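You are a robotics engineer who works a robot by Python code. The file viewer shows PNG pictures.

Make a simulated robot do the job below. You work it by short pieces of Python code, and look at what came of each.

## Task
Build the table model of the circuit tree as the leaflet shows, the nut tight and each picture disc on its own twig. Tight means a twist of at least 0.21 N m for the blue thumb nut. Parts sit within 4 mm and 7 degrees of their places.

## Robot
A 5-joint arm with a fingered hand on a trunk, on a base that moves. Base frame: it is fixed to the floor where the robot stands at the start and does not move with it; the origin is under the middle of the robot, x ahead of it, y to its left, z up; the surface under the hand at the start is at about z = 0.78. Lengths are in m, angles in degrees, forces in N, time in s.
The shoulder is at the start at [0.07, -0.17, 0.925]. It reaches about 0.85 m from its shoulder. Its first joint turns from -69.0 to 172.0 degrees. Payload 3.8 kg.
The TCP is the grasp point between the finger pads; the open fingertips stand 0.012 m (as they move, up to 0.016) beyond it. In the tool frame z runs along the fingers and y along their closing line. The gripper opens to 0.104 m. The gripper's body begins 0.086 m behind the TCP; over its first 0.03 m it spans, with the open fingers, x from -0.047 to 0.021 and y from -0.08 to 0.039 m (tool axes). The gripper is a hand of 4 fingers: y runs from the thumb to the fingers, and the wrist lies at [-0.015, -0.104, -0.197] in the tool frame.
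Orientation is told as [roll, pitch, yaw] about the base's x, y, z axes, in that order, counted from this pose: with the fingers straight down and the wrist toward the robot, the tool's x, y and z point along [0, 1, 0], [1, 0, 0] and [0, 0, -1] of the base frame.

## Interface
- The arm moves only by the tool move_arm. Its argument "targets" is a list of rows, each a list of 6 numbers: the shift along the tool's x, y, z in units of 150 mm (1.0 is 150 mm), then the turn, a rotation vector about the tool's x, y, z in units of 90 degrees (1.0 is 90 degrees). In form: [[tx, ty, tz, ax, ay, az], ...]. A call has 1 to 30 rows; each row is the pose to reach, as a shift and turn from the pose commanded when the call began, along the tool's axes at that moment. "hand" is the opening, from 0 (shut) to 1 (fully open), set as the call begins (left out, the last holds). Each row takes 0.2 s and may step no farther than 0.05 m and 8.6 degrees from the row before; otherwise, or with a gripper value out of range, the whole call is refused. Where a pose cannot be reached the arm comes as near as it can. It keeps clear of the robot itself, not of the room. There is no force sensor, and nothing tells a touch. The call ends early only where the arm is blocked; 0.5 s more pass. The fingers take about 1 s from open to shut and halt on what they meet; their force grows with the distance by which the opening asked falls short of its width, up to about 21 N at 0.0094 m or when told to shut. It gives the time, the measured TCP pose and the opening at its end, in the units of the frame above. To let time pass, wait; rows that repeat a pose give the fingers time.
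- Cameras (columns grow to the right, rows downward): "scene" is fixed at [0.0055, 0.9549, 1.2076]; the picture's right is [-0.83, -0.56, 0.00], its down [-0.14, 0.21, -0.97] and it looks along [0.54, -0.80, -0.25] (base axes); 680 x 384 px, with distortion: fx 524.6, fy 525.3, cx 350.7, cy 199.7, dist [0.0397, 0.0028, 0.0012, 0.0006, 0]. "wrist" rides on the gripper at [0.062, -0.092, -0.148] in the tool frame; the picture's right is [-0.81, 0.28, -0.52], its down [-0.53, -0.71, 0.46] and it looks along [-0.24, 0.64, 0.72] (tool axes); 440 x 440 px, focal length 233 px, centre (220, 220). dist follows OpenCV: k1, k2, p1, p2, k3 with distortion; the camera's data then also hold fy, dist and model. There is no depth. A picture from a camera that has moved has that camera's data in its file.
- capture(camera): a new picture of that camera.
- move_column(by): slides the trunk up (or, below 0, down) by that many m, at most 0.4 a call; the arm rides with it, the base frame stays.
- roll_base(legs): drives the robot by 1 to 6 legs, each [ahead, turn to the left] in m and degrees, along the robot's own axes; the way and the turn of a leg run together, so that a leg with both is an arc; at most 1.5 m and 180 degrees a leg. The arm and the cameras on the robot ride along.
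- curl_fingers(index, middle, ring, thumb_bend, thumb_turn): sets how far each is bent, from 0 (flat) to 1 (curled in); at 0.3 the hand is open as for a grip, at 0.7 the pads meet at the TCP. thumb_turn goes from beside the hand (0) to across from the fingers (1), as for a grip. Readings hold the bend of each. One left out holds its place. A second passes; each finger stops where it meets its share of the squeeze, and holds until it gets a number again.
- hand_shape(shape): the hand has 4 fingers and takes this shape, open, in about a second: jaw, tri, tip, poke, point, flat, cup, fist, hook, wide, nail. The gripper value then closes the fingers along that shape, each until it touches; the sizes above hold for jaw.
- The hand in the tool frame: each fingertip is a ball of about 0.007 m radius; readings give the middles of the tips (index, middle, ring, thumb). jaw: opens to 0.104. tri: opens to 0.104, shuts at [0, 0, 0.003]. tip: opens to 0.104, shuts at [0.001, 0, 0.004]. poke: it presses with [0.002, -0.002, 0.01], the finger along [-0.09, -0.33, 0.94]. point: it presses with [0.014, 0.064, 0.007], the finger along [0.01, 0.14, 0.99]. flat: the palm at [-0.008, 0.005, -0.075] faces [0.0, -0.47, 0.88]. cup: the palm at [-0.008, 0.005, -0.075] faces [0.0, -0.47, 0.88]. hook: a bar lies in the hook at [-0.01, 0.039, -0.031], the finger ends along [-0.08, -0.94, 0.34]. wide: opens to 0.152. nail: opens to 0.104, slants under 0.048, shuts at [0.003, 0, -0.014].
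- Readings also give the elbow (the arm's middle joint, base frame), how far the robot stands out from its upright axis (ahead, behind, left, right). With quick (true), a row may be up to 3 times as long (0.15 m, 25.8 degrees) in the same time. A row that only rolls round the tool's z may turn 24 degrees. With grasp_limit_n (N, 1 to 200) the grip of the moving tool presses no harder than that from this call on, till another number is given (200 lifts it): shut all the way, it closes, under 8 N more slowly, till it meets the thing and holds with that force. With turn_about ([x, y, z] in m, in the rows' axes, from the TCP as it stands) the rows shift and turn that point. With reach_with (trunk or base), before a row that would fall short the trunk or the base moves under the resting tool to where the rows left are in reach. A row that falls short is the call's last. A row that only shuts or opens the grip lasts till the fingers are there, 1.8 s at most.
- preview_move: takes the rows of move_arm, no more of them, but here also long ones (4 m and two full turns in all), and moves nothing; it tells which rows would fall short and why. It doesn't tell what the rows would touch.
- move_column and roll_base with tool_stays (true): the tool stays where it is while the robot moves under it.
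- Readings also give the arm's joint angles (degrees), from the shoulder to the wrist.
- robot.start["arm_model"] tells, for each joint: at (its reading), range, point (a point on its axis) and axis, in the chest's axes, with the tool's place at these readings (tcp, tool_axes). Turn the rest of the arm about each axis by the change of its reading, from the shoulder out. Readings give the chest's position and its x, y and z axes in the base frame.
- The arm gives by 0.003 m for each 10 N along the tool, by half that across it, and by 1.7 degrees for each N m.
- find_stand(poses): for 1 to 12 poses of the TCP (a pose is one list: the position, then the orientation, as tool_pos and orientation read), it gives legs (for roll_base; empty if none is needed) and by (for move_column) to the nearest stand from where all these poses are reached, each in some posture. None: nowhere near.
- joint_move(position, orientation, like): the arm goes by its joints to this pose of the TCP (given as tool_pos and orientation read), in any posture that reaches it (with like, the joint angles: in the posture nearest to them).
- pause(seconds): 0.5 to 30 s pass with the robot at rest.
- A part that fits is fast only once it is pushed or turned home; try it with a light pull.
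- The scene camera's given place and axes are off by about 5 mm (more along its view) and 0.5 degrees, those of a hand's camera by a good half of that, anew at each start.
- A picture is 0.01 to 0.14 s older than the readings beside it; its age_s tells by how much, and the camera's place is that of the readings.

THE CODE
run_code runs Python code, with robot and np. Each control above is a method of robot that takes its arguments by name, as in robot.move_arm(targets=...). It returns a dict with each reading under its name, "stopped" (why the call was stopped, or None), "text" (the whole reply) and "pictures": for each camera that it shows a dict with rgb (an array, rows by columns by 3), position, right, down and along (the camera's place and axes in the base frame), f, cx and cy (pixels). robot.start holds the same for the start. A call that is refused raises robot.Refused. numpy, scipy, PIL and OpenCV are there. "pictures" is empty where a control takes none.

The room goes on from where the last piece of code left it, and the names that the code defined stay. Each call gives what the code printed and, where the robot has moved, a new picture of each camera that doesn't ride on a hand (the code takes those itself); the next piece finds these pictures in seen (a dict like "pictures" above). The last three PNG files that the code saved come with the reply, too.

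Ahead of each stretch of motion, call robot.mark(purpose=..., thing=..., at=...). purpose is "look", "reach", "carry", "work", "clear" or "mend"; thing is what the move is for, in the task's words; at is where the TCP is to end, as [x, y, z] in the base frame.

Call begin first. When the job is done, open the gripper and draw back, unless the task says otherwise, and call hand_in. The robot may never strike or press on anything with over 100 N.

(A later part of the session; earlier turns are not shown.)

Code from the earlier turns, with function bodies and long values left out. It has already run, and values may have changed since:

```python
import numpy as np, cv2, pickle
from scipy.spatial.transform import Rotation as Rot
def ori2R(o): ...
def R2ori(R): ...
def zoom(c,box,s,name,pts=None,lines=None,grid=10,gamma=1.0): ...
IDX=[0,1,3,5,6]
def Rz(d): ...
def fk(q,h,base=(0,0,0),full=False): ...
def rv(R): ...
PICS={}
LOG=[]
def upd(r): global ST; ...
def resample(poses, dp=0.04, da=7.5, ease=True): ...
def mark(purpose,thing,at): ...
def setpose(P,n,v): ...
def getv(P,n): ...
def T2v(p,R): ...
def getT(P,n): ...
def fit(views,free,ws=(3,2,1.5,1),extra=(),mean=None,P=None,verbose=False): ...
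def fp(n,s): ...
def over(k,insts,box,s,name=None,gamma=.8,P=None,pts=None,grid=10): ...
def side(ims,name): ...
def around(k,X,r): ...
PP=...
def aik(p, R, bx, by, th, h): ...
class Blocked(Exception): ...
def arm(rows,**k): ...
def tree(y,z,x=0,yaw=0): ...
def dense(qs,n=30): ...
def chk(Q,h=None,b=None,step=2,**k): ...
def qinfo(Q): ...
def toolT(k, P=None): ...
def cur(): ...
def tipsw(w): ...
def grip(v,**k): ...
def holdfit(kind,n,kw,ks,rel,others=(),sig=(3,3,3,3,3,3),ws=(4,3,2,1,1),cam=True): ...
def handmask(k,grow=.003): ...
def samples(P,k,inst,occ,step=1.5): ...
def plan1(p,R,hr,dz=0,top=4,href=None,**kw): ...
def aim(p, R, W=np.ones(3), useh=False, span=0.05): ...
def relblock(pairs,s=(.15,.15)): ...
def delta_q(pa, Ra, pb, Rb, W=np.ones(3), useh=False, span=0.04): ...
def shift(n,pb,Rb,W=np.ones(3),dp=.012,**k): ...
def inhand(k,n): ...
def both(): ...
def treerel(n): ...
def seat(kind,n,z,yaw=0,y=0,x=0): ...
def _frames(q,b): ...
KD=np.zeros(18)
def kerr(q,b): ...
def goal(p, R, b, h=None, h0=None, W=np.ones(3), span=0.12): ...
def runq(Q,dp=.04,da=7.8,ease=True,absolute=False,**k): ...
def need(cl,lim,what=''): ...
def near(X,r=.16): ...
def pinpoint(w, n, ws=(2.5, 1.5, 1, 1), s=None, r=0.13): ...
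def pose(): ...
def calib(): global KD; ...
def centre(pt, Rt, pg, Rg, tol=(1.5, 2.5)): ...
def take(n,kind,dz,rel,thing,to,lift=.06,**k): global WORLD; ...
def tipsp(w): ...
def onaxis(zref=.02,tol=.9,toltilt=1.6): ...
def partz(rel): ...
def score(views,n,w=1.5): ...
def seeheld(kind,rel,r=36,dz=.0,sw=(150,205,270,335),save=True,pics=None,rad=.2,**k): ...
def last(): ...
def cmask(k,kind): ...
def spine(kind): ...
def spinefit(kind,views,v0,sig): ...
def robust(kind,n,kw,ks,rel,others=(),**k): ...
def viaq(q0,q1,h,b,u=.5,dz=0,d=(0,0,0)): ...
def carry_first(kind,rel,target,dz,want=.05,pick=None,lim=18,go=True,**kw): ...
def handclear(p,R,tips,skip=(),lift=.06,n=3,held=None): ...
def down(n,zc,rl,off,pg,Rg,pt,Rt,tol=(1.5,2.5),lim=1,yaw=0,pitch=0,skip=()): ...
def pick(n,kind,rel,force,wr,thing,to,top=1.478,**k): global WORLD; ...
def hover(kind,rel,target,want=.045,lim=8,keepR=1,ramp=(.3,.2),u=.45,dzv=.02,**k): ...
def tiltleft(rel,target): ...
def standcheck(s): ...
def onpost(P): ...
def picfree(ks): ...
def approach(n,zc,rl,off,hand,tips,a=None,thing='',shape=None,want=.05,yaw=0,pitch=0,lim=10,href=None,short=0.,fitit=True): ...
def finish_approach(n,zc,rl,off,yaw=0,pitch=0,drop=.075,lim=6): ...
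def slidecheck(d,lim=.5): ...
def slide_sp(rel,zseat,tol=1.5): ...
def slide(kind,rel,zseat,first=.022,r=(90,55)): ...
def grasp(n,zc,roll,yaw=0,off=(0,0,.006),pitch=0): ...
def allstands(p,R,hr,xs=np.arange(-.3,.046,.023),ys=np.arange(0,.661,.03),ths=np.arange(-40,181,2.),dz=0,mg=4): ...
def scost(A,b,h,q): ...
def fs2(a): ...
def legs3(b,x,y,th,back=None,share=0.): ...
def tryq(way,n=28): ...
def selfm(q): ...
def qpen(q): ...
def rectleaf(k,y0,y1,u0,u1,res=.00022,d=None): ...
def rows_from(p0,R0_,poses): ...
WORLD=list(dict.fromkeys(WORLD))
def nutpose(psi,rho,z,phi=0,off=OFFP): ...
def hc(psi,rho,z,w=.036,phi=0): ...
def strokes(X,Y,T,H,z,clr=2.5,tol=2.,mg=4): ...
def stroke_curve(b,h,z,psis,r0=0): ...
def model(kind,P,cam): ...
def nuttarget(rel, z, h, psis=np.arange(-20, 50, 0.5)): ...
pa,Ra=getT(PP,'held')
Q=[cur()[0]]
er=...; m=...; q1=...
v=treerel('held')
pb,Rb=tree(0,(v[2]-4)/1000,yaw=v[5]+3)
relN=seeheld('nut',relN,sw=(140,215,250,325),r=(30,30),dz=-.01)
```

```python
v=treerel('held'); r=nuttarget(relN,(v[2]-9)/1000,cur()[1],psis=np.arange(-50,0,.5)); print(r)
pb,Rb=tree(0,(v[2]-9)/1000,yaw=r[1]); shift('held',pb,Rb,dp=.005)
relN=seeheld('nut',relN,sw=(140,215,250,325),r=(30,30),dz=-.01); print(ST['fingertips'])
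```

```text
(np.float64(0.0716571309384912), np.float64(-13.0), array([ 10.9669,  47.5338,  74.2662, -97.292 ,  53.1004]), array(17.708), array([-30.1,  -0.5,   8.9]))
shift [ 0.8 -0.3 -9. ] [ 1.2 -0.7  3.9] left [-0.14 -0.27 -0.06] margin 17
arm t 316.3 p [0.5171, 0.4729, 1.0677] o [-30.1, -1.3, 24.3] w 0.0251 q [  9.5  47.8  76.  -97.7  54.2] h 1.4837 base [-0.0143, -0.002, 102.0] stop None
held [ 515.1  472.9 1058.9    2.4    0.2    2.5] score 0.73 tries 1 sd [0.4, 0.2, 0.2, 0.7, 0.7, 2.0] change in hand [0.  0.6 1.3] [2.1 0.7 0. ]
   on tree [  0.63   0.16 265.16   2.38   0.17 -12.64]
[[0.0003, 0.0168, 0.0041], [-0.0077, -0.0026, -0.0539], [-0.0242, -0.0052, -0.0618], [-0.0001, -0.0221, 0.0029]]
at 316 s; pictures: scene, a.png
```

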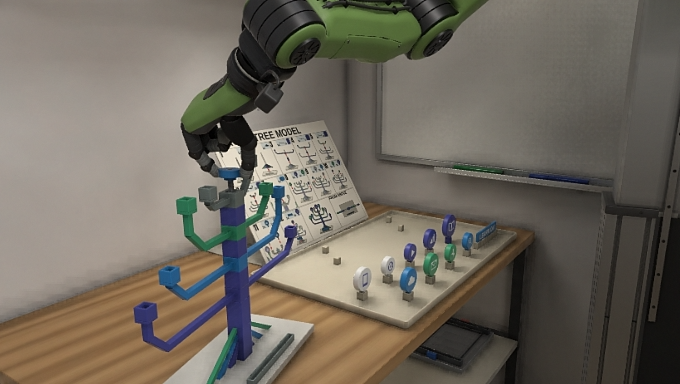

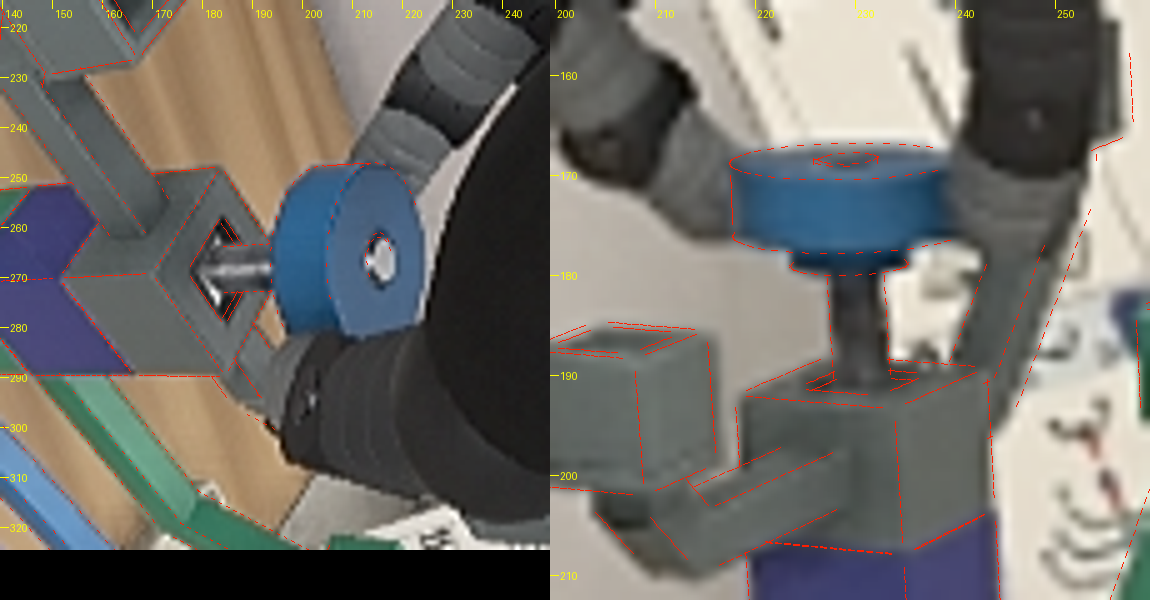

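```python
from scipy.optimize import brentq
OFFN=np.array([.0002,-.0018,.0035])
def sq(psi,z,dxy=(0,0),r0=None,h=None,phi=0):
    # posture with the pinch level on the stud's axis; the hand's lean is what five joints allow
    _,h0,b=cur(); h=h or h0; d=np.zeros(3); dx=getT(PP,'stand')[1]@np.r_[dxy,0]
    for _ in range(2):
        def f(r):
            p,R=nutpose(psi,r,z,phi,OFFN); return aik(p+dx-d,R,*b,h)
        rs=np.arange(-52,20,2.); ee=np.array([float(f(r)[1]) for r in rs]); i=np.nonzero(ee[1:]*ee[:-1]<=0)[0]
        r=brentq(lambda r:float(f(r)[1]),rs[i[0]],rs[i[0]+1]) if len(i) else rs[np.abs(ee).argmin()]
        q,e,m=f(r); d=kerr(q,b)
    return q,r,float(m),float(e)
calib()
for z in(.270,.257):
  for ps in range(40,-76,-15): q_,r_,m_,e_=sq(ps,z); print(z,ps,q_.round(),round(r_),round(m_),round(e_,1),round(hc(ps,r_,z,.038),1))
print(R2ori(getT(PP,'stand')[1].T@pose()[1]))
```

```text
0.27 40 [ -4.  51.  89. -84.  38.] -39 31 -0.0 15.8
0.27 25 [  4.  49.  82. -91.  44.] -34 24 0.0 15.8
0.27 10 [ 11.  47.  74. -97.  52.] -30 18 0.0 15.8
0.27 -5 [  17.   46.   66. -102.   61.] -27 13 0.0 15.8
0.27 -20 [  24.   45.   58. -105.   71.] -23 10 -0.0 15.8
0.27 -35 [  30.   45.   48. -107.   82.] -21 8 -0.0 15.8
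0.27 -50 [  37.   45.   37. -107.   93.] -18 8 0.0 15.8
0.27 -65 [  45.   45.   25. -106.  105.] -14 7 -0.0 12.7
0.257 40 [ -4.  51.  87. -81.  39.] -37 34 0.0 8.1
0.257 25 [  4.  48.  80. -89.  45.] -33 26 -0.0 9.6
0.257 10 [ 11.  47.  73. -95.  53.] -29 20 -0.0 11.2
0.257 -5 [ 17.  45.  65. -99.  62.] -26 16 -0.0 11.5
0.257 -20 [  23.   45.   56. -103.   72.] -23 12 0.0 10.5
0.257 -35 [  30.   44.   46. -105.   83.] -20 10 0.0 8.7
0.257 -50 [  37.   44.   35. -105.   94.] -17 10 -0.0 8.2
0.257 -65 [  44.   44.   24. -103.  107.] -13 6 0.0 9.7
[-30.0803  -1.2674   9.1583]
at 316 s; pictures: none, as the robot has not moved
```

```python
grip(.38)
def seenut(z0=None,save=True,ws=(3,2,1,1)):
    w,s=both(); vv=[i for i in near(pose()[0],.2) if i[1]!='nutT']; pf=picfree([w]); fit({w:vv},pf,ws=(1.5,1),mean={k:0 for k in pf}); best=(-1,)
    views={k:[('nut','nutT')]+[o+(1,) for o in vv] for k in(w,s)}
    for z in(np.arange(.249,.268,.003) if z0 is None else [z0]):
        setpose(PP,'nutT',T2v(*tree(0,z))); fit(views,fp('nutT',[.5,.5,3,1,1,0]),ws=ws); sc=score(views,'nutT')
        if sc>best[0]: best=(sc,getv(PP,'nutT'))
    setpose(PP,'nutT',best[1]); pt,Rt=toolT(w); p,R=getT(PP,'stand')
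    print('nut',treerel('nutT')[:5],'score %.2f'%best[0],'pinch at',(R.T@(pt+Rt@OFFN-p)*1000).round(1),R2ori(R.T@Rt).round(1))
    if save: X=getT(PP,'nutT')[0]; it=[('nut','nutT')]+vv; side([over(w,it,around(w,X,45),7),over(s,it,around(s,X,26),12)],'a.png')
    return treerel('nutT')[2]/1000
zn=seenut()
```

```text
arm t 318.1 p [0.5163, 0.4732, 1.068] o [-30.1, -1.3, 24.3] w 0.0393 q [  9.5  47.8  76.3 -98.   54.2] h 1.4837 base [-0.0142, -0.002, 102.0] stop None
   tips [[0.0001, 0.0269, 0.0044], [-0.0085, -0.0039, -0.0475], [0.0001, -0.0282, 0.0023]]
nut [  0.11   0.02 254.75   0.16   0.57] score 0.63 pinch at [  0.9  -1.3 271.4] [-30.1  -1.1   9.2]
at 318 s; pictures: scene, a.png
```

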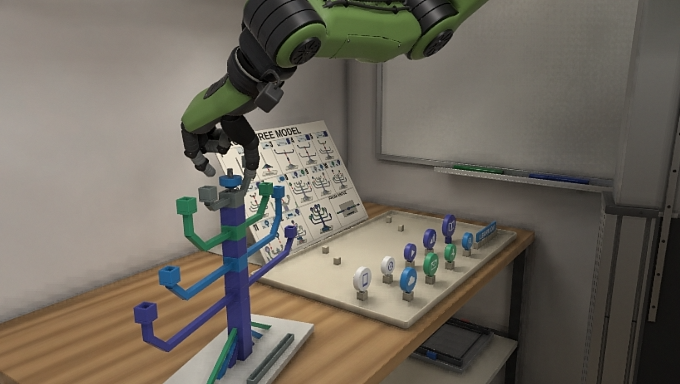

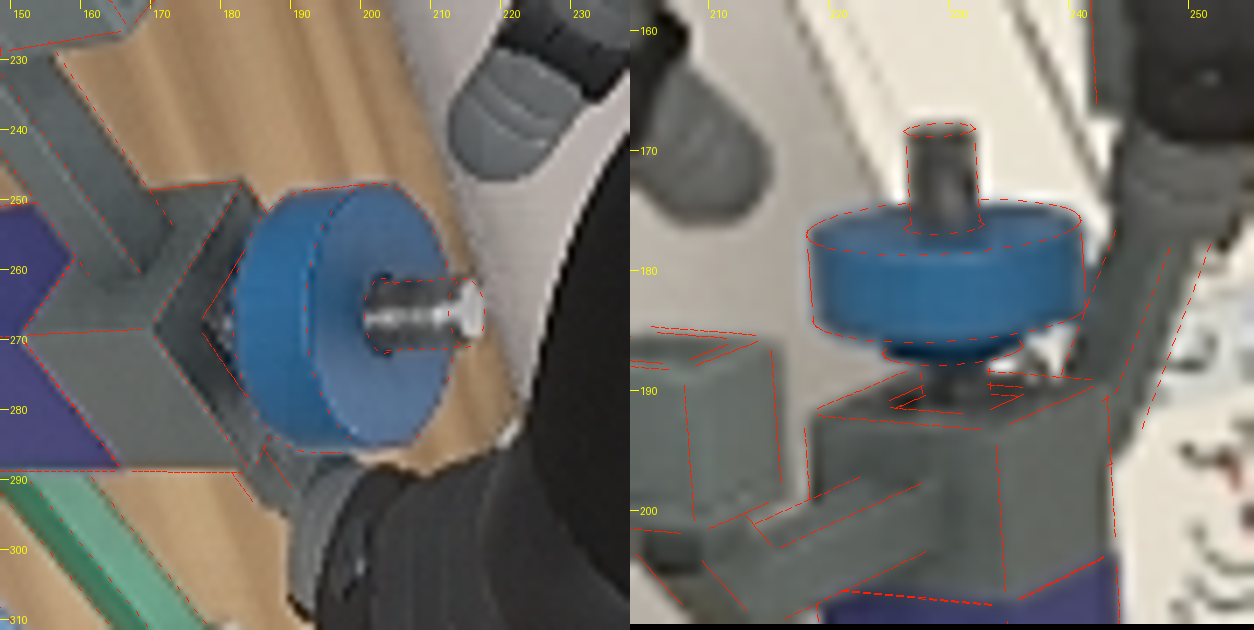

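```python
WORLD=[i for i in WORLD if i[1]!='nutT']
def spath(p0,p1,z0,z1,dxy=(0,0),n=None):
    n=n or max(3,int(abs(p1-p0)/4)+1); return [sq(p,z,dxy)[0] for p,z in zip(np.linspace(p0,p1,n),np.linspace(z0,z1,n))]
PS0,PS1=42,-60
Q=spath(9.2,PS0,.2714,zn+.0048)[1:]; need(chk(Q,step=1),3); mark('work','blue thumb nut',nutpose(PS0,-38,zn+.0048)[0]); runq(Q,absolute=True)
zn=seenut(zn)
```

```text
[('index-grayT', 9.7, '7/8'), ('thumb-grayT', 11.6, '7/8'), ('thumb-stand', 15.7, '7/8'), ('index-stand', 17.7, '0/8')]
arm t 319.8 p [0.5132, 0.4754, 1.0559] o [-38.2, -0.1, 57.0] w 0.0393 q [ -5.6  51.4  88.8 -81.   38.3] h 1.4837 base [-0.0143, -0.002, 102.0] stop None
nut [  0.12  -0.18 254.69   0.3    0.4 ] score 0.70 pinch at [  0.1   1.4 259.7] [-38.    0.1  41.9]
at 320 s; pictures: scene, a.png
```

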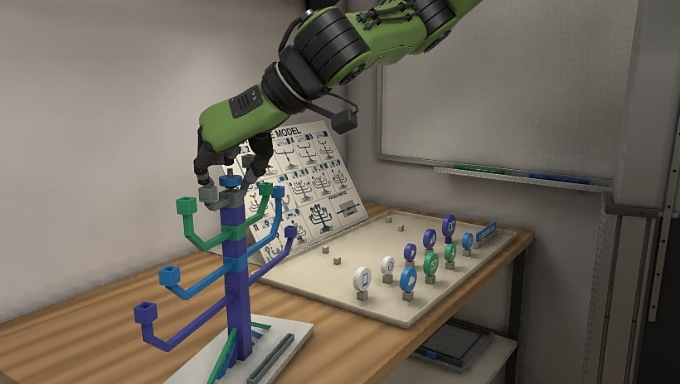

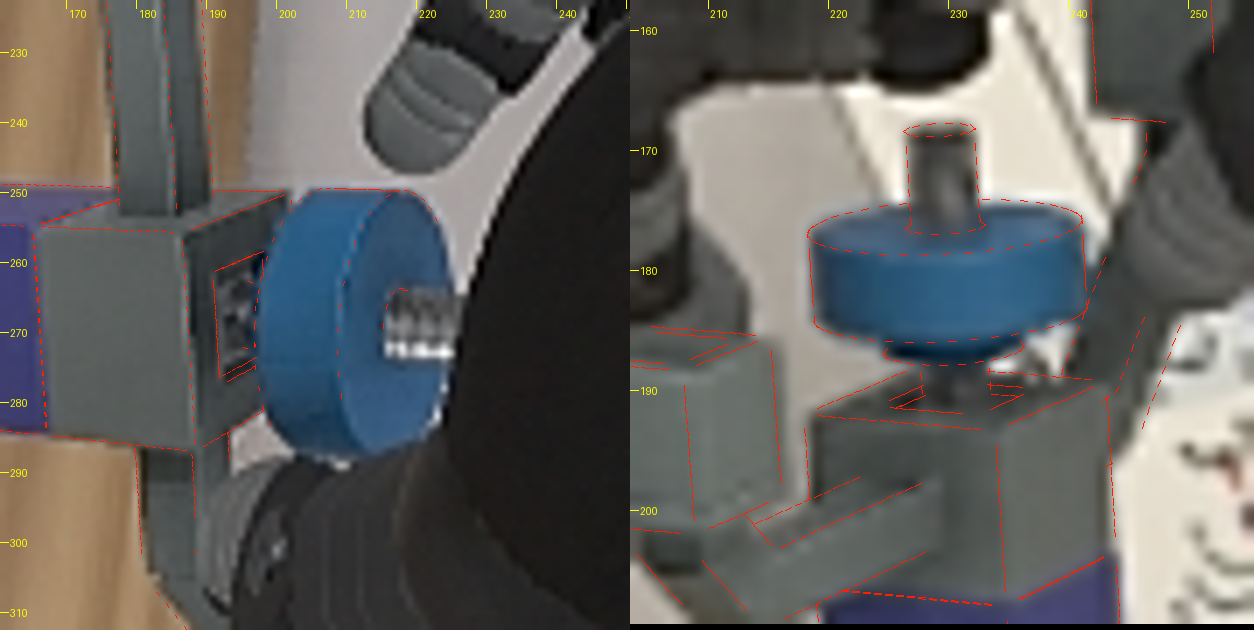

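```python
grip(0,grasp_limit_n=6)
Q=spath(PS0,PS1,zn+.0048,zn+.0038)[1:]; need(chk(Q,step=1),3,qinfo(Q)); mark('work','blue thumb nut',nutpose(PS1,-15,zn+.0038)[0]); runq(Q,absolute=True)
print(ST['fingertips']); zn=seenut(zn); standcheck(last()[1])
```

```text
arm t 321.3 p [0.5139, 0.476, 1.0554] o [-38.1, 0.0, 56.9] w 0.0243 q [ -5.6  51.4  88.8 -81.   38.4] h 1.4838 base [-0.0143, -0.002, 102.0] stop None
   tips [[-0.0003, 0.016, 0.0038], [-0.008, -0.0043, -0.0519], [-0.0004, -0.0222, 0.0027]]
margin [63.0, 67.0, 26.0, 10.0, 70.0] jump 3.4 [('index-stand', 6.6, '18/25'), ('index-grayT', 6.6, '22/25'), ('thumb-grayT', 8.3, '21/25'), ('thumb-stand', 9.7, '0/25')]
Traceback (most recent call last):
  File "code153", line 2, in <module>
    Q=spath(PS0,PS1,zn+.0048,zn+.0038)[1:]; need(chk(Q,step=1),3,qinfo(Q)); mark('work','blue thumb nut',nutpose(PS1,-15,zn+.0038)[0]); runq(Q,absolute=True)
                                                                                                                                        ~~~~^^^^^^^^^^^^^^^^^
Blocked: preview: would fall short: row 3, 4, 5, 6, 7, 8, 9, 10, 11, 12, 13, 14, 15 (row 3: the arm can't take that pose from this posture; short by 0.003 m and 4.0 degrees; no clear posture reaches the last pose from here; with reach_with the robot looks for a place from which the rows are in reach)
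fingertips at the last pose, as now bent (base frame): [[0.528, 0.46, 1.052], [0.518, 0.479, 1.109], [0.506, 0.47, 1
at 321 s; pictures: scene
```

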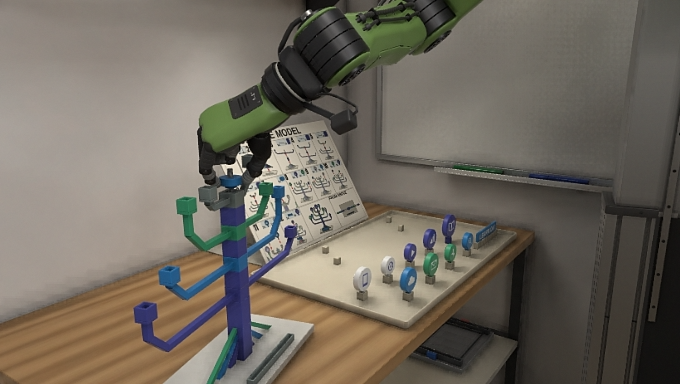

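```python
print(robot.preview_move(targets=[[0,0,0,0,0,0]])['text'])
pt,Rt=pose(); print((pt+np.array(ST['fingertips'])@Rt.T).round(4))
q,h,b=cur(); print(q, np.array(Q)[:6].round(1))
P=[fk(x,h,b) for x in [q]+Q]; P=[(p+kerr(x,b),R) for (p,R),x in zip(P,[q]+Q)]
print(((pt-P[0][0])*1000).round(1),np.degrees(rv(Rt@P[0][1].T)).round(2))
rs=resample(P,.04,7.8,True)
for P0 in(P[0],(pt,Rt)):
    print(robot.preview_move(targets=rows_from(*P0,rs))['text'][:200])
    for i in(2,5,9,14): print(i,robot.preview_move(targets=rows_from(*P0,[rs[i]]))['text'][:150].split('\n')[0])
```

```text
every row is in reach
fingertips at the last pose, as now bent (base frame): [[0.525, 0.489, 1.053], [0.49, 0.486, 1.102], [0.497, 0.48, 1.119], [0.503, 0.456, 1.054]]
[[0.5246 0.4881 1.0525]
 [0.4897 0.4865 1.101 ]
 [0.4961 0.4804 1.1177]
 [0.5032 0.4564 1.0534]]
[ -5.6  51.4  88.8 -81.   38.4] [[ -2.7  50.4  86.5 -82.9  39.2]
 [ -0.5  49.6  84.7 -85.1  40.8]
 [  1.6  48.9  82.9 -87.1  42.6]
 [  3.6  48.4  81.  -89.   44.5]
 [  5.5  47.8  79.1 -90.8  46.6]
 [  7.4  47.4  77.1 -92.4  48.8]]
[ 0.1  4.7 -0.8] [ 0.05 -0.01  0.02]
every row is in reach
fingertips at the last pose, as now bent (base frame): [[0.528, 0.463, 1.052], [0.518, 0.482, 1.108], [0.506, 0.473, 1.12], [0.5, 0.491, 1.053]]
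2 every row is in reach
5 every row is in reach
9 would fall short: row 1 (row 1: the arm can't take that pose from this posture; short by 0.004 m and 51.0 degrees; no clear posture reaches the last p
14 would fall short: row 1 (row 1: the arm can't take that pose from this posture; short by 0.003 m and 96.0 degrees; another posture of the arm reaches 
would fall short: row 1, 2, 3, 4, 5, 6, 7, 8, 9, 10, 11, 12, 13, 14, 15 (row 1: the arm can't take that pose from this posture; short by 0.003 m and 4.0 degrees; no clear posture reaches the last pose
2 would fall short: row 1 (row 1: the arm can't take that pose from this posture; short by 0.003 m and 6.0 degrees; no clear posture reaches the last po
5 would fall short: row 1 (row 1: the arm can't take that pose from this posture; short by 0.002 m and 6.0 degrees; no clear posture reaches the last po
9 would fall short: row 1 (row 1: the arm can't take that pose from this posture; short by 0.001 m and 47.0 degrees; no clear posture reaches the last p
14 would fall short: row 1 (row 1: the arm can't take that pose from this posture; short by 0.004 m and 96.0 degrees; no clear posture reaches the last p
at 321 s; pictures: scene
```

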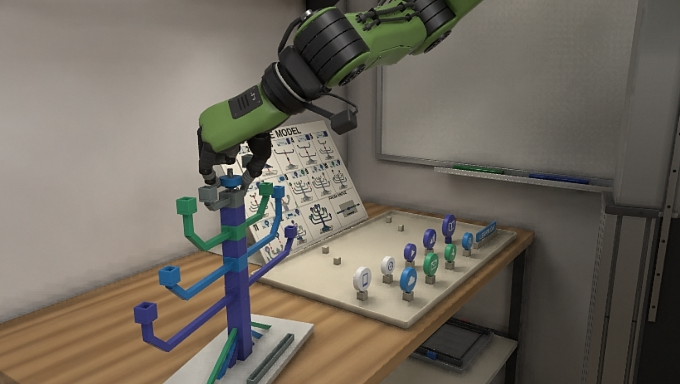

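```python
for l in LOG[-22:]:
    q_=np.array(l['joint angles'])[IDX]; b_=np.array(l['robot x, y, heading']); A_=np.array(l['chest axes']); c_=np.array(l['chest position']); p_,R_=fk(q_,c_[2],b_)
    pm=l['fused'][0] if 'fused' in l else np.array(l['tool_pos']); Rm=ori2R(l['orientation'])
    print(q_,'err',((pm-p_)*1000).round(1),'kerr',(kerr(q_,b_)*1000).round(1),'rot',np.degrees(rv(Rm@R_.T)).round(2),'chest',((c_[:2]-b_[:2])*1000).round(1),round(np.degrees(np.arctan2(A_[0,1],A_[0,0]))-b_[2],2),A_[2,:2],'e %.2f'%aik(pm,Rm,*b_,c_[2])[1])
```

```text
[ 42.9 -13.6 100.3 -93.7 -61.5] err [3.8 2.3 1.2] kerr [1.  0.7 0. ] rot [0.   0.07 0.03] chest [6.1 2. ] 0.05 [-0.0001 -0.0001] e 0.59
[ 41.6 -13.8 101.2 -94.  -63.1] err [4.1 2.2 0.1] kerr [ 1.   0.7 -0. ] rot [-0.02  0.02  0.08] chest [6.2 2. ] 0.05 [-0.0001 -0.0001] e 0.65
[ 41.8 -13.8 101.2 -94.2 -63. ] err [4.5 2.7 0.9] kerr [ 1.   0.7 -0. ] rot [0.03 0.1  0.01] chest [5.4 3.3] 0.05 [-0.0001 -0.0001] e 0.70
[ 41.9 -13.9 101.2 -94.  -63. ] err [ 4.6  2.3 -0.5] kerr [ 1.   0.7 -0. ] rot [-0.21  0.01 -0.02] chest [4.7 3. ] -0.03 [-0.0004  0.0003] e 0.47
[ 42.5 -13.8 101.4 -95.  -62.8] err [ 5.   2.2 -0.2] kerr [ 1.   0.7 -0. ] rot [0.07 0.04 0.03] chest [5.2 3. ] 0.04 [0.     0.0003] e 0.82
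[ 42.5 -13.7 101.4 -95.1 -62.8] err [5.1 2.3 0.7] kerr [ 1.   0.7 -0. ] rot [0.1  0.02 0.08] chest [5.2 2.7] 0.05 [0.0001 0.    ] e 0.89
[ 42.5 -13.7 101.4 -95.  -62.8] err [ 5.4  1.8 -2.2] kerr [ 1.   0.7 -0. ] rot [0.02 0.07 0.1 ] chest [7.5 0.5] 0.05 [0.0004 0.0002] e 1.01
[ 42.6 -13.8 101.4 -95.1 -62.8] err [-0.   3.  -1.1] kerr [ 0.1  1.3 -0. ] rot [-0.12  0.04  0.01] chest [0.3 2.5] -0.02 [0.0002 0.0001] e 0.38
[-44.2  43.4  78.3 -66.4  90.2] err [ 1.3  3.  -0.9] kerr [ 0.5 -1.3 -0.5] rot [-0.1  -0.13  0.05] chest [0.4 2.4] 0.05 [0.0003 0.    ] e -0.10
[-44.4  43.5  78.7 -66.8  90.3] err [ 1.6  4.2 -0.1] kerr [ 0.5 -1.3 -0.5] rot [ 0.01 -0.    0.04] chest [1.4 2.8] 0.05 [ 0.0002 -0.0001] e 0.22
[-44.3  43.5  78.7 -66.8  90.3] err [1.4 3.5 0.2] kerr [ 0.5 -1.3 -0.5] rot [-0.09 -0.02  0.04] chest [1.  2.9] 0.05 [-0.0001  0.    ] e 0.22
[-44.2  43.5  78.5 -66.6  90.2] err [ 0.5  1.9 -0.3] kerr [ 0.5 -1.3 -0.5] rot [ 0.07  0.01 -0.02] chest [1.1 2.2] 0.05 [0.0003 0.0001] e 0.09
[  5.8  50.2  83.8 -97.   44.8] err [ 1.1  3.6 -0.6] kerr [ 0.8 -0.4 -0.3] rot [ 0.06 -0.01 -0.01] chest [1. 2.] 0.05 [0.0003 0.    ] e -0.63
[  4.4  50.   84.1 -95.7  46.1] err [ 0.4  3.  -0.1] kerr [ 0.8 -0.4 -0.3] rot [ 0.03  0.04 -0.  ] chest [1.1 1.9] 0.05 [ 0.0003 -0.0001] e -0.44
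[  4.3  49.8  83.8 -95.1  46.5] err [1.2 3.9 0.5] kerr [ 0.8 -0.4 -0.3] rot [ 0.19 -0.02  0.12] chest [0.6 3.4] 0.05 [-0.0001 -0.0002] e -0.42
[  3.8  50.   84.2 -95.1  47.4] err [ 1.7  2.1 -0.4] kerr [ 0.8 -0.5 -0.3] rot [ 0.01 -0.03  0.01] chest [0.4 3.4] -0.05 [-0.0002 -0.0002] e -0.28
[  16.4   47.1   69.6 -102.9   52.2] err [ 0.4  2.9 -0.4] kerr [ 0.9 -0.5 -0.2] rot [0.03 0.13 0.04] chest [0.3 2.8] 0.05 [0.0004 0.0001] e -0.46
[  13.3   47.4   72.9 -101.1   53.4] err [ 1.1  2.9 -0.2] kerr [ 0.8 -0.6 -0.3] rot [-0.05 -0.02  0.01] chest [0.3 2.5] 0.05 [ 0.0003 -0.0002] e -0.63
[  9.5  47.8  76.  -97.7  54.2] err [ 1.   3.2 -0.7] kerr [ 0.8 -0.6 -0.3] rot [-0.    0.05  0.14] chest [0.3 3.2] 0.05 [0.0003 0.0003] e -0.50
[  9.5  47.8  76.3 -98.   54.2] err [ 1.2  3.6 -1.3] kerr [ 0.8 -0.6 -0.3] rot [-0.    0.05  0.14] chest [0.2 2.9] 0.05 [0.0003 0.0001] e -0.62
[ -5.6  51.4  88.8 -81.   38.3] err [ 0.6  4.2 -0.3] kerr [ 0.6 -0.4 -0.2] rot [ 0.11 -0.09  0.09] chest [0.2 2.9] 0.05 [0.0003 0.0001] e -0.56
[ -5.6  51.4  88.8 -81.   38.4] err [ 0.7  4.3 -1. ] kerr [ 0.6 -0.4 -0.2] rot [0.01 0.02 0.06] chest [0.4 3. ] 0.05 [0.0004 0.0002] e -0.47
at 321 s; pictures: none, as the robot has not moved
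```

```python
def bof(i):
    # base pose from the chest readings, averaged over the readings at the same stand
    b0=np.array(LOG[i]['robot x, y, heading']); js=[]
    for st in(-1,1):
        j=i if st<0 else i+1
        while 0<=j<len(LOG) and np.abs((np.array(LOG[j]['robot x, y, heading'])-b0)*[1000,1000,2]).max()<.6: js.append(j); j+=st
    c=np.mean([LOG[j]['chest position'][:2] for j in js],0); A=np.mean([LOG[j]['chest axes'][0] for j in js],0); th=np.degrees(np.arctan2(A[1],A[0]))
    return np.r_[c-(Rz(th)@[-.0019,.001,0])[:2],th]
def cur():
    return np.array(ST['joint angles'])[IDX],ST['chest position'][2],bof(len(LOG)-1)
def calib():
    global KD
    A=[];y=[]
    for i,l in enumerate(LOG):
        if l['stopped']: continue
        q=np.array(l['joint angles'])[IDX]; b=bof(i); w=1.5 if 'fused' in l else 1
        A.append(_frames(q,b)*w); y.append(((l['fused'][0] if 'fused' in l else np.array(l['tool_pos']))-fk(q,l['chest position'][2],b)[0])*w)
    A=np.vstack(A); y=np.concatenate(y); KD=np.linalg.solve(A.T@A+np.eye(18)*1.,A.T@y); return (y.std()*1000).round(2),((y-A@KD).std()*1000).round(2)
print(LOG[-1] is ST,calib(),cur())
for i in list(range(len(LOG)-24,len(LOG),3))+[len(LOG)-1]:
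    l=LOG[i]; q_=np.array(l['joint angles'])[IDX]; b_=bof(i); pm=l['fused'][0] if 'fused' in l else np.array(l['tool_pos']); print(((pm-fk(q_,l['chest position'][2],b_)[0]-kerr(q_,b_))*1000).round(1),end=' ')
Q=spath(PS0,PS1,zn+.0048,zn+.0038)[1:]; q,h,b=cur(); P=[fk(x,h,b) for x in [q]+Q]; P=[(p+kerr(x,b),R) for (p,R),x in zip(P,[q]+Q)]; pt,Rt=pose(); rs=resample(P,.04,7.8,True)
print(); print(((pt-P[0][0])*1000).round(1))
for P0 in(P[0],((pt*2+P[0][0])/3,Rt)): print(robot.preview_move(targets=rows_from(*P0,rs))['text'][:200])
```

```text
True (np.float64(1.37), np.float64(0.99)) (array([ -5.6,  51.4,  88.8, -81. ,  38.4]), 1.4838, array([ -0.0131,   0.0028, 102.0486]))
[ 0.1  0.3 -0.1] [-0.7 -0.5  0.4] [ 0.1 -0.5  0. ] [-0.9  0.6 -0.9] [0.5 0.4 0.6] [-0.3 -0.1  0.5] [-0.3 -0.1  0.3] [ 0.5  0.6 -0.6] [ 0.1  1.  -0.4] 
[ 0.1  1.  -0.4]
every row is in reach
fingertips at the last pose, as now bent (base frame): [[0.528, 0.46, 1.052], [0.519, 0.48, 1.108], [0.507, 0.471, 1.121], [0.5, 0.487, 1.054]]
every row is in reach
fingertips at the last pose, as now bent (base frame): [[0.528, 0.459, 1.053], [0.519, 0.479, 1.109], [0.507, 0.47, 1.121], [0.5, 0.486, 1.054]]
at 321 s; pictures: scene
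```

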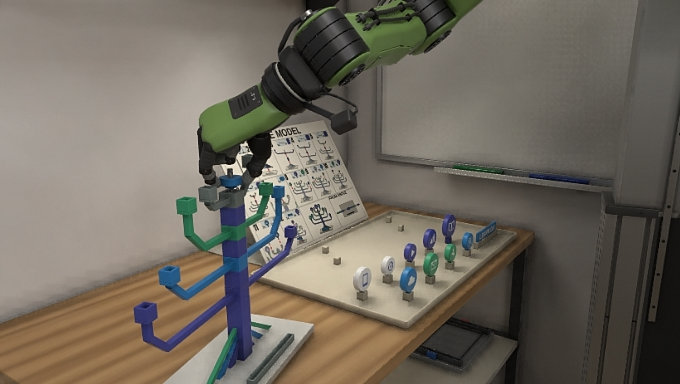

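```python
need(chk(Q,step=1),3,qinfo(Q)); mark('work','blue thumb nut',nutpose(PS1,-15,zn+.0038)[0]); runq(Q,absolute=True)
print(ST['fingertips']); zn=seenut(zn); standcheck(last()[1])
```

```text
margin [63.0, 67.0, 25.0, 9.0, 71.0] jump 3.4 [('index-stand', 5.6, '24/25'), ('index-grayT', 7.3, '23/25'), ('thumb-stand', 8.0, '0/25'), ('thumb-grayT', 9.1, '19/25')]
arm t 324.7 p [0.5173, 0.4718, 1.0568] o [-16.0, 0.0, -44.8] w 0.0238 q [  42.3   44.4   26.6 -104.6  100.7] h 1.4835 base [-0.0143, -0.002, 102.1] stop None
[[0.0003, 0.0163, 0.0041], [-0.0089, -0.0034, -0.0581], [-0.0247, -0.0053, -0.065], [0.0005, -0.023, 0.0033]]
nut [ -0.17   0.05 254.2   -0.04   0.13] score 0.65 pinch at [  1.   -2.1 258.6] [-16.    0.1 -59.9]
stand moved by [-0.05 -0.23  0.    0.    0.    0.05]
at 325 s; pictures: scene, a.png
```

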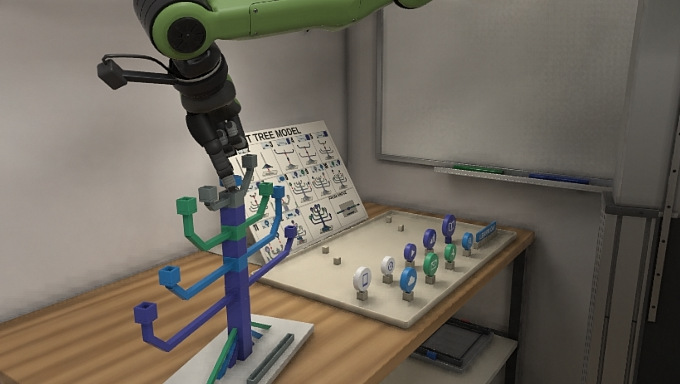

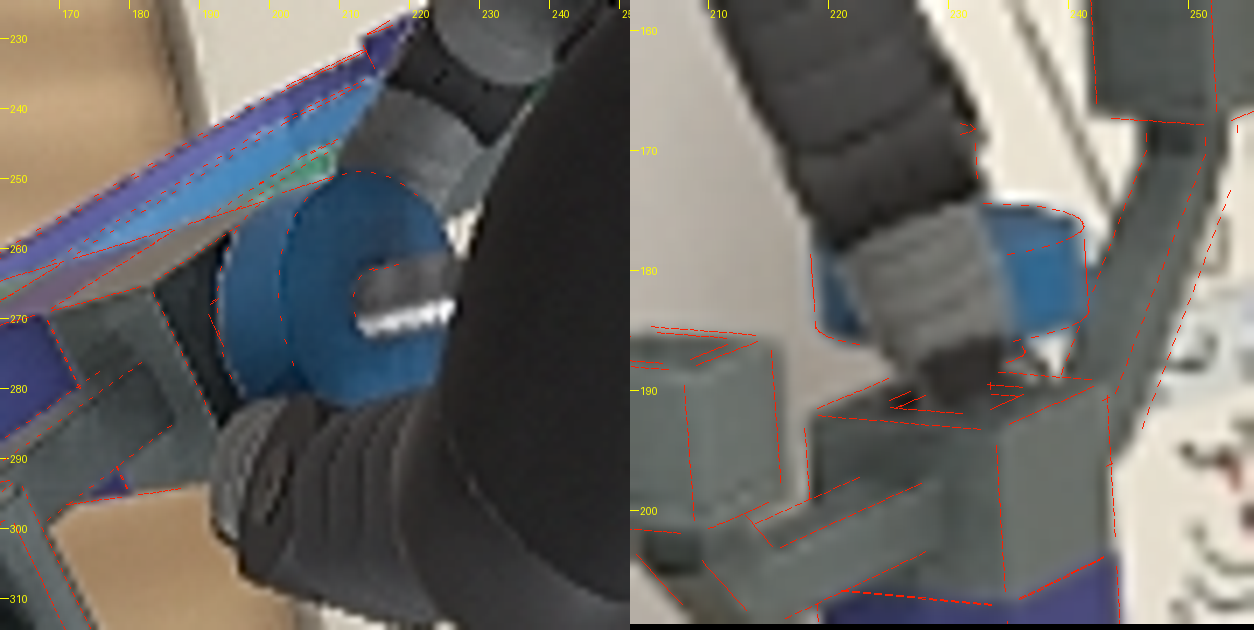

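```python
def runq(Q,dp=.04,da=7.8,ease=True,absolute=False,lead=0,**k):
    q,h,b=cur(); Q=[q]+list(Q); P=[fk(x,h,b) for x in Q]; P=[(p+kerr(x,b),R) for (p,R),x in zip(P,Q)]; P0=P[0]; cand=[P0]
    if absolute:
        pt,Rt=pose(); cand=[((pt*a+P0[0]*(1-a)),Rot.from_rotvec(rv(Rt@P0[1].T)*a).as_matrix()@P0[1]) for a in(.6,.3,0)]
    rs=resample(P,dp,da,ease)
    while len(rs):
        part,rs=rs[:30-lead],rs[30-lead:]
        for P0 in cand:
            rows=[[0.]*6]*lead+rows_from(*P0,part); t=robot.preview_move(targets=rows)['text']
            if t.startswith('every'): break
        else: raise Blocked('preview: '+t[:400])
        r=arm(rows,**k); cand=[part[-1]]; lead=0
        if 'out of reach' in r['text']: raise Blocked('fell short')
    return r
ZLOG=[254.7,254.2]
def back(zn,p1=None,p0=None):
    p1=PS1 if p1 is None else p1; p0=PS0 if p0 is None else p0
    Q=spath(p1,p0,zn+.0048,zn+.005)[1:]; need(chk(Q,step=1,tips=tipsp(.039)),1.5); mark('work','blue thumb nut',nutpose(p0,-38,zn+.005)[0]); runq(Q,absolute=True,lead=1,hand=.37,da=8.3)
def turn(zn,f=8,p0=None,p1=None,dz=.0007,**k):
    p1=PS1 if p1 is None else p1; p0=PS0 if p0 is None else p0
    Q=spath(p0,p1,zn+.005,zn+.005-dz)[1:]; mark('work','blue thumb nut',nutpose(p1,-15,zn+.005-dz)[0]); runq(Q,absolute=True,lead=1,hand=0,grasp_limit_n=f,**{'da':8.3,**k})
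for i in range(3):
    back(zn); zn=seenut(zn); ZLOG.append(round(zn*1000,2)); turn(zn); zn-=.0005
print(ST['fingertips']); zn=seenut(zn); standcheck(last()[1]); print(ZLOG)
```

```text
[('index-grayT', 9.3, '24/25'), ('thumb-grayT', 10.1, '24/25'), ('thumb-stand', 13.5, '24/25'), ('ring-grayT', 15.1, '0/25')]
arm t 329.0 p [0.513, 0.4752, 1.057] o [-38.1, -0.1, 57.2] w 0.039 q [ -6.1  51.6  89.5 -81.   38.6] h 1.4839 base [-0.0143, -0.002, 102.0] stop None
nut [  0.24  -0.55 254.27   0.42   0.64] score 0.62 pinch at [ -1.4   0.9 260.3] [-37.9  -0.1  42.4]
arm t 333.3 p [0.5171, 0.472, 1.0539] o [-15.7, 0.2, -45.0] w 0.0242 q [  42.6   44.3   26.2 -104.3  101. ] h 1.484 base [-0.0143, -0.002, 102.0] stop None
 [('index-grayT', 9.1, '24/25'), ('thumb-grayT', 9.7, '24/25'), ('thumb-stand', 13.5, '24/25'), ('ring-grayT', 14.8, '0/25')]
arm t 338.0 p [0.513, 0.476, 1.0556] o [-37.9, 0.0, 57.2] w 0.0404 q [ -5.6  51.4  88.7 -80.7  38.3] h 1.4839 base [-0.0143, -0.002, 102.0] stop None
nut [  0.14  -0.26 253.89   0.19   0.17] score 0.67 pinch at [  0.1   2.1 259.4] [-37.8   0.1  42.1]
arm t 342.3 p [0.5157, 0.4706, 1.0566] o [-15.8, -0.1, -45.0] w 0.0243 q [  42.1   44.2   26.8 -104.6  101.2] h 1.484 base [-0.0143, -0.002, 102.0] stop None
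 [('index-grayT', 8.9, '24/25'), ('thumb-grayT', 9.4, '24/25'), ('thumb-stand', 13.5, '24/25'), ('ring-grayT', 14.6, '0/25')]
arm t 346.6 p [0.5128, 0.4778, 1.0556] o [-38.0, 0.0, 57.2] w 0.0391 q [ -5.5  51.3  88.6 -80.6  38.2] h 1.4839 base [-0.0143, -0.002, 102.0] stop None
nut [  0.16  -0.28 253.56   0.33   0.35] score 0.67 pinch at [  0.6   2.5 259. ] [-37.8   0.2  42.1]
arm t 350.9 p [0.5169, 0.4718, 1.0548] o [-15.5, -0.1, -45.2] w 0.0218 q [  42.    44.2   27.  -104.7  101.5] h 1.4848 base [-0.0143, -0.002, 102.0] stop None
[[-0.0001, 0.0155, 0.0038], [-0.0094, -0.003, -0.0599], [-0.0254, -0.0048, -0.0648], [0.0001, -0.0215, 0.0029]]
nut [ -0.17  -0.48 253.49   0.6   -0.47] score 0.55 pinch at [  0.7  -2.7 258.1] [-15.5   0.  -60.3]
stand moved by [-0.07 -0.14  0.    0.    0.    0.04]
[254.7, 254.2, np.float64(254.27), np.float64(253.89), np.float64(253.56)]
at 351 s; pictures: scene, a.png
```

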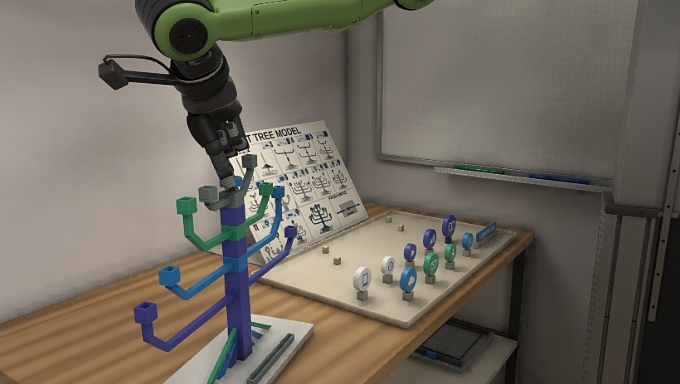

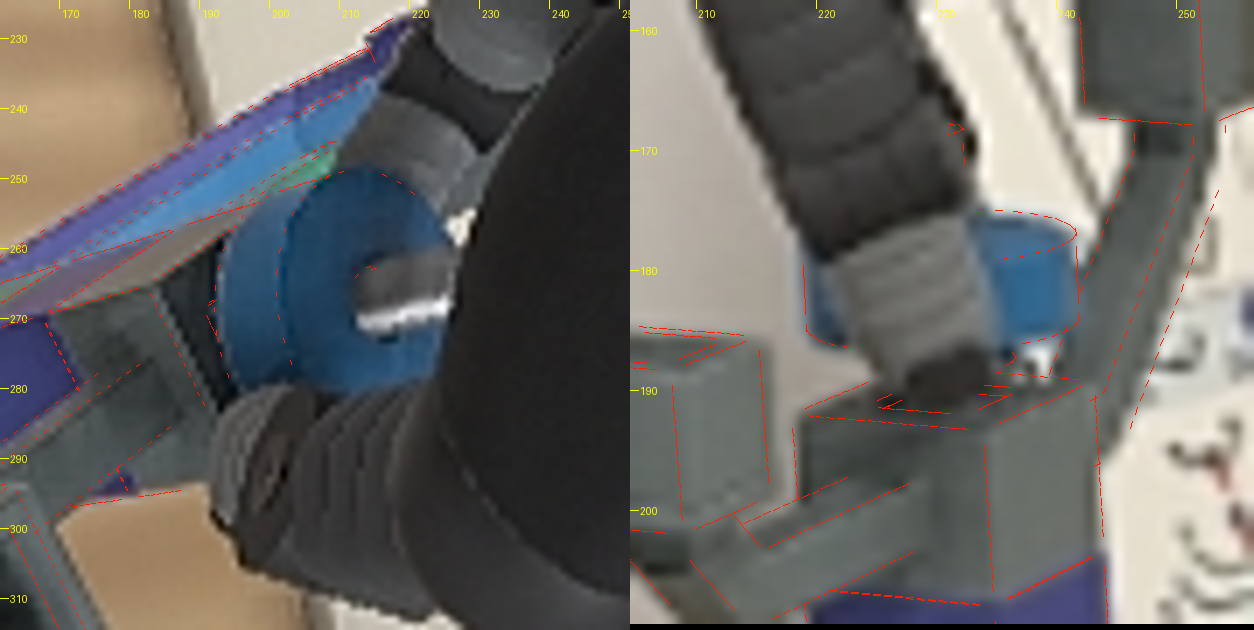

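```python
OFFN=np.array([.0002,-.0008,.0035]); zn=.2532
for i in range(8):
    back(zn); z1=seenut(zn); ZLOG.append(round(float(z1)*1000,2))
    if abs(z1-zn)>.0009: print('unexpected height'); break
    zn=(z1+zn)/2; turn(zn,dz=.0004); zn-=.00036
    if not .019<ST['width']<.028: print('odd grip'); break
print(ST['fingertips']); seenut(zn); standcheck(last()[1]); print(ZLOG,zn)
```

```text
[('index-grayT', 8.5, '24/25'), ('thumb-grayT', 9.7, '24/25'), ('thumb-stand', 14.5, '24/25'), ('ring-grayT', 15.1, '0/25')]
arm t 355.2 p [0.5126, 0.476, 1.0554] o [-37.9, 0.0, 57.5] w 0.0372 q [ -5.8  51.4  89.  -80.6  38.3] h 1.4834 base [-0.0143, -0.002, 102.0] stop None
nut [  0.02  -0.18 253.25   0.21   0.27] score 0.73 pinch at [ -0.4   2.9 258.6] [-37.9   0.   42.4]
arm t 359.5 p [0.5158, 0.4731, 1.0532] o [-15.3, -0.1, -45.0] w 0.0256 q [  41.9   44.    26.9 -104.3  101.7] h 1.4834 base [-0.0143, -0.002, 102.0] stop None
 [('index-grayT', 8.3, '24/25'), ('thumb-grayT', 9.4, '24/25'), ('thumb-stand', 14.5, '24/25'), ('ring-grayT', 15.0, '0/25')]
arm t 364.0 p [0.5139, 0.4748, 1.0552] o [-38.1, 0.1, 57.0] w 0.0391 q [ -5.8  51.4  88.9 -80.8  38.4] h 1.4834 base [-0.0143, -0.002, 102.0] stop None
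nut [ -0.34  -0.71 252.6    0.02  -0.69] score 0.59 pinch at [  1.    1.3 257.1] [-38.   -0.   42.1]
arm t 368.0 p [0.5173, 0.4721, 1.0568] o [-15.7, -0.1, -45.0] w 0.024 q [  42.1   44.2   27.1 -104.9  101.2] h 1.4834 base [-0.0143, -0.002, 102.0] stop None
 [('index-grayT', 8.1, '24/25'), ('thumb-grayT', 9.0, '24/25'), ('thumb-stand', 14.5, '24/25'), ('ring-grayT', 14.7, '0/25')]
arm t 372.4 p [0.5134, 0.4748, 1.0541] o [-37.9, -0.1, 57.3] w 0.0397 q [ -6.   51.4  88.9 -80.5  38.7] h 1.4834 base [-0.0143, -0.002, 102.0] stop None
nut [ -0.01  -0.28 252.54   0.09   0.07] score 0.68 pinch at [  0.6   1.4 257.4] [-37.9  -0.1  42.2]
arm t 376.6 p [0.5159, 0.4728, 1.0538] o [-15.7, -0.1, -44.9] w 0.0264 q [  42.    44.    27.  -104.6  101.4] h 1.4833 base [-0.0143, -0.002, 102.0] stop None
 [('index-grayT', 8.0, '24/25'), ('thumb-grayT', 8.8, '24/25'), ('thumb-stand', 14.5, '24/25'), ('ring-grayT', 14.6, '0/25')]
arm t 380.9 p [0.5132, 0.4764, 1.0571] o [-38.1, -0.1, 57.1] w 0.0392 q [ -5.8  51.5  89.1 -80.9  38.5] h 1.4846 base [-0.0143, -0.002, 102.0] stop None
nut [  0.3   -0.83 252.26   0.33   0.39] score 0.71 pinch at [  0.4   1.4 260.4] [-37.8  -0.1  42.1]
arm t 385.1 p [0.5162, 0.4724, 1.0543] o [-15.5, 0.2, -45.1] w 0.024 q [  42.5   44.    26.3 -104.2  101.4] h 1.4847 base [-0.0143, -0.002, 102.0] stop None
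 [('index-grayT', 7.9, '24/25'), ('thumb-grayT', 8.5, '24/25'), ('ring-grayT', 14.4, '0/25'), ('thumb-stand', 14.5, '24/25')]
arm t 389.4 p [0.5153, 0.475, 1.0523] o [-37.9, -0.2, 57.4] w 0.0393 q [ -6.3  51.5  88.8 -80.   38.8] h 1.4846 base [-0.0143, -0.002, 102.0] stop None
nut [  0.1   -0.72 251.81   0.22  -0.  ] score 0.58 pinch at [  2.1  -0.4 255.8] [-37.8  -0.2  42.4]
arm t 393.8 p [0.5162, 0.4738, 1.0536] o [-15.1, -0.1, -45.3] w 0.0224 q [  41.9   43.9   27.3 -104.7  102.2] h 1.4837 base [-0.0143, -0.002, 102.0] stop None
 [('index-grayT', 7.7, '24/25'), ('thumb-grayT', 8.2, '24/25'), ('ring-grayT', 14.3, '0/25'), ('thumb-stand', 14.5, '24/25')]
arm t 398.1 p [0.5128, 0.4757, 1.0534] o [-37.9, 0.0, 57.5] w 0.0396 q [ -6.   51.4  89.  -80.3  38.5] h 1.4835 base [-0.0143, -0.002, 102.0] stop None
nut [ -0.11  -0.28 251.57   0.11  -0.08] score 0.66 pinch at [ -0.4   1.9 257. ] [-37.8  -0.1  42.5]
arm t 402.4 p [0.5161, 0.4717, 1.0537] o [-15.3, -0.2, -45.3] w 0.0258 q [  42.    43.9   26.7 -104.3  102. ] h 1.4842 base [-0.0143, -0.002, 102.0] stop None
 [('index-grayT', 7.6, '24/25'), ('thumb-grayT', 8.0, '24/25'), ('ring-grayT', 14.1, '0/25'), ('thumb-stand', 14.4, '24/25')]
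arm t 406.7 p [0.5146, 0.4743, 1.0529] o [-38.0, 0.2, 57.5] w 0.0391 q [ -5.8  51.2  88.4 -80.   38.1] h 1.4844 base [-0.0143, -0.002, 102.0] stop None
nut [ -0.04  -0.14 251.37   0.1    0.08] score 0.66 pinch at [  0.6   1.5 256.3] [-37.9   0.3  42.5]
arm t 411.1 p [0.516, 0.4731, 1.0532] o [-15.5, 0.3, -45.1] w 0.0244 q [  42.5   44.    26.  -103.9  101.6] h 1.4844 base [-0.0143, -0.002, 102.0] stop None
 [('index-grayT', 7.5, '1/25'), ('thumb-grayT', 7.8, '24/25'), ('ring-grayT', 14.0, '0/25'), ('thumb-stand', 14.3, '24/25')]
arm t 415.4 p [0.5126, 0.4753, 1.0547] o [-37.7, 0.0, 57.3] w 0.0388 q [ -5.8  51.2  88.6 -80.1  38.5] h 1.4844 base [-0.0143, -0.002, 102.0] stop None
nut [ -0.1    0.02 251.11   0.12   0.18] score 0.69 pinch at [  0.8   2.1 256.9] [-37.6   0.1  42.1]
arm t 419.7 p [0.5168, 0.4714, 1.0527] o [-15.2, -0.3, -45.2] w 0.0225 q [  41.6   43.9   27.2 -104.4  102. ] h 1.4843 base [-0.0143, -0.002, 102.0] stop None
[[-0.0004, 0.0179, 0.004], [-0.0085, -0.0023, -0.059], [-0.0261, -0.0038, -0.0663], [0.0001, -0.021, 0.0028]]
nut [ -0.13  -0.17 250.89   0.2    0.05] score 0.60 pinch at [ -0.4  -3.3 254.2] [-15.1  -0.2 -60.2]
stand moved by [-0.08 -0.1   0.    0.    0.    0.04]
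[254.7, 254.2, np.float64(254.27), np.float64(253.89), np.float64(253.56), 253.25, 252.6, 252.54, 252.26, 251.81, 251.57, 251.37, 251.11] 0.25064550781249995
at 420 s; pictures: scene, a.png
```

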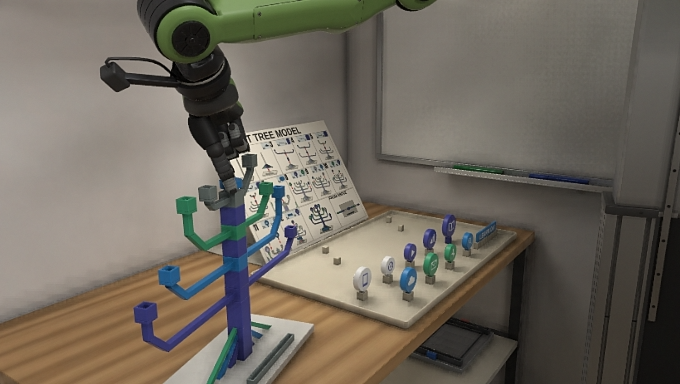

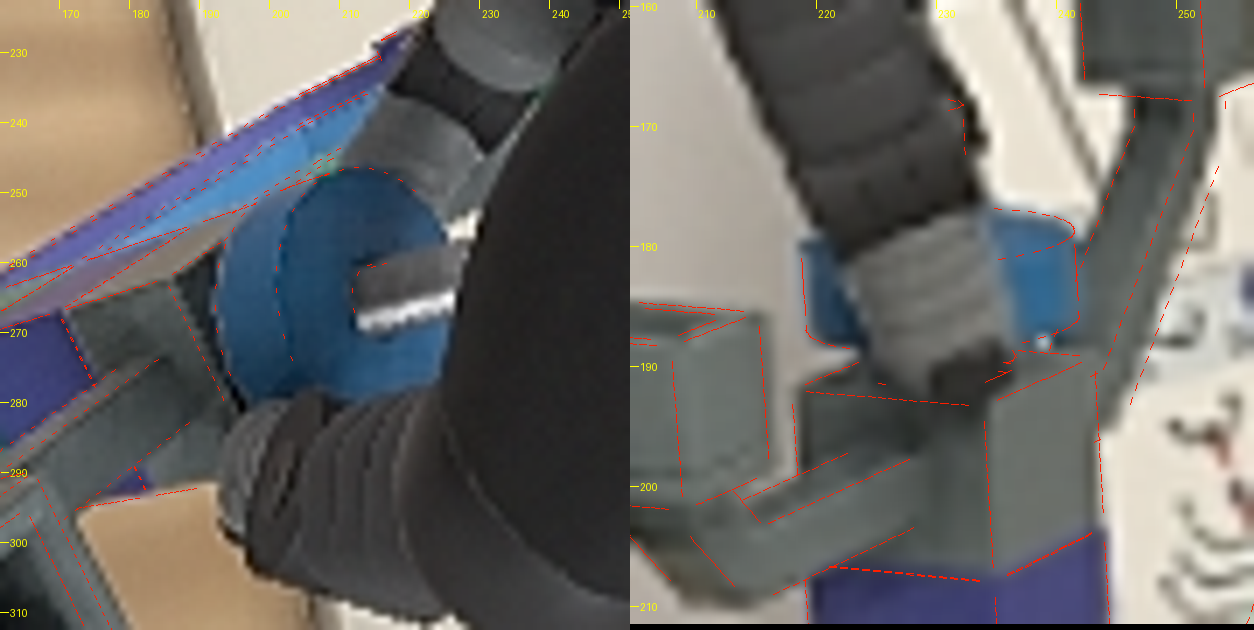

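```python
ks=[k for k in PICS if k[0]=='W' and int(k[1:])>=80 and PICS[k]['st']['orientation'][2]>50 and PICS[k]['st']['width']>.034]; print(ks)
X=tree(0,.256)[0]
def nutshot(k,s=8): return zoom(PICS[k],around(k,X,24),s,None,grid=0,gamma=.7)
side([nutshot(k) for k in ks[-4:]],'a.png')
side([zoom(PICS['S'+k[1:]],around('S'+k[1:],X,16),12,None,grid=0,gamma=.7) for k in ks[-4:]],'b.png')
```

```text
['W91', 'W93', 'W94', 'W95', 'W97', 'W98', 'W99', 'W100', 'W101', 'W102', 'W103', 'W104']
at 420 s; pictures: a.png, b.png
```

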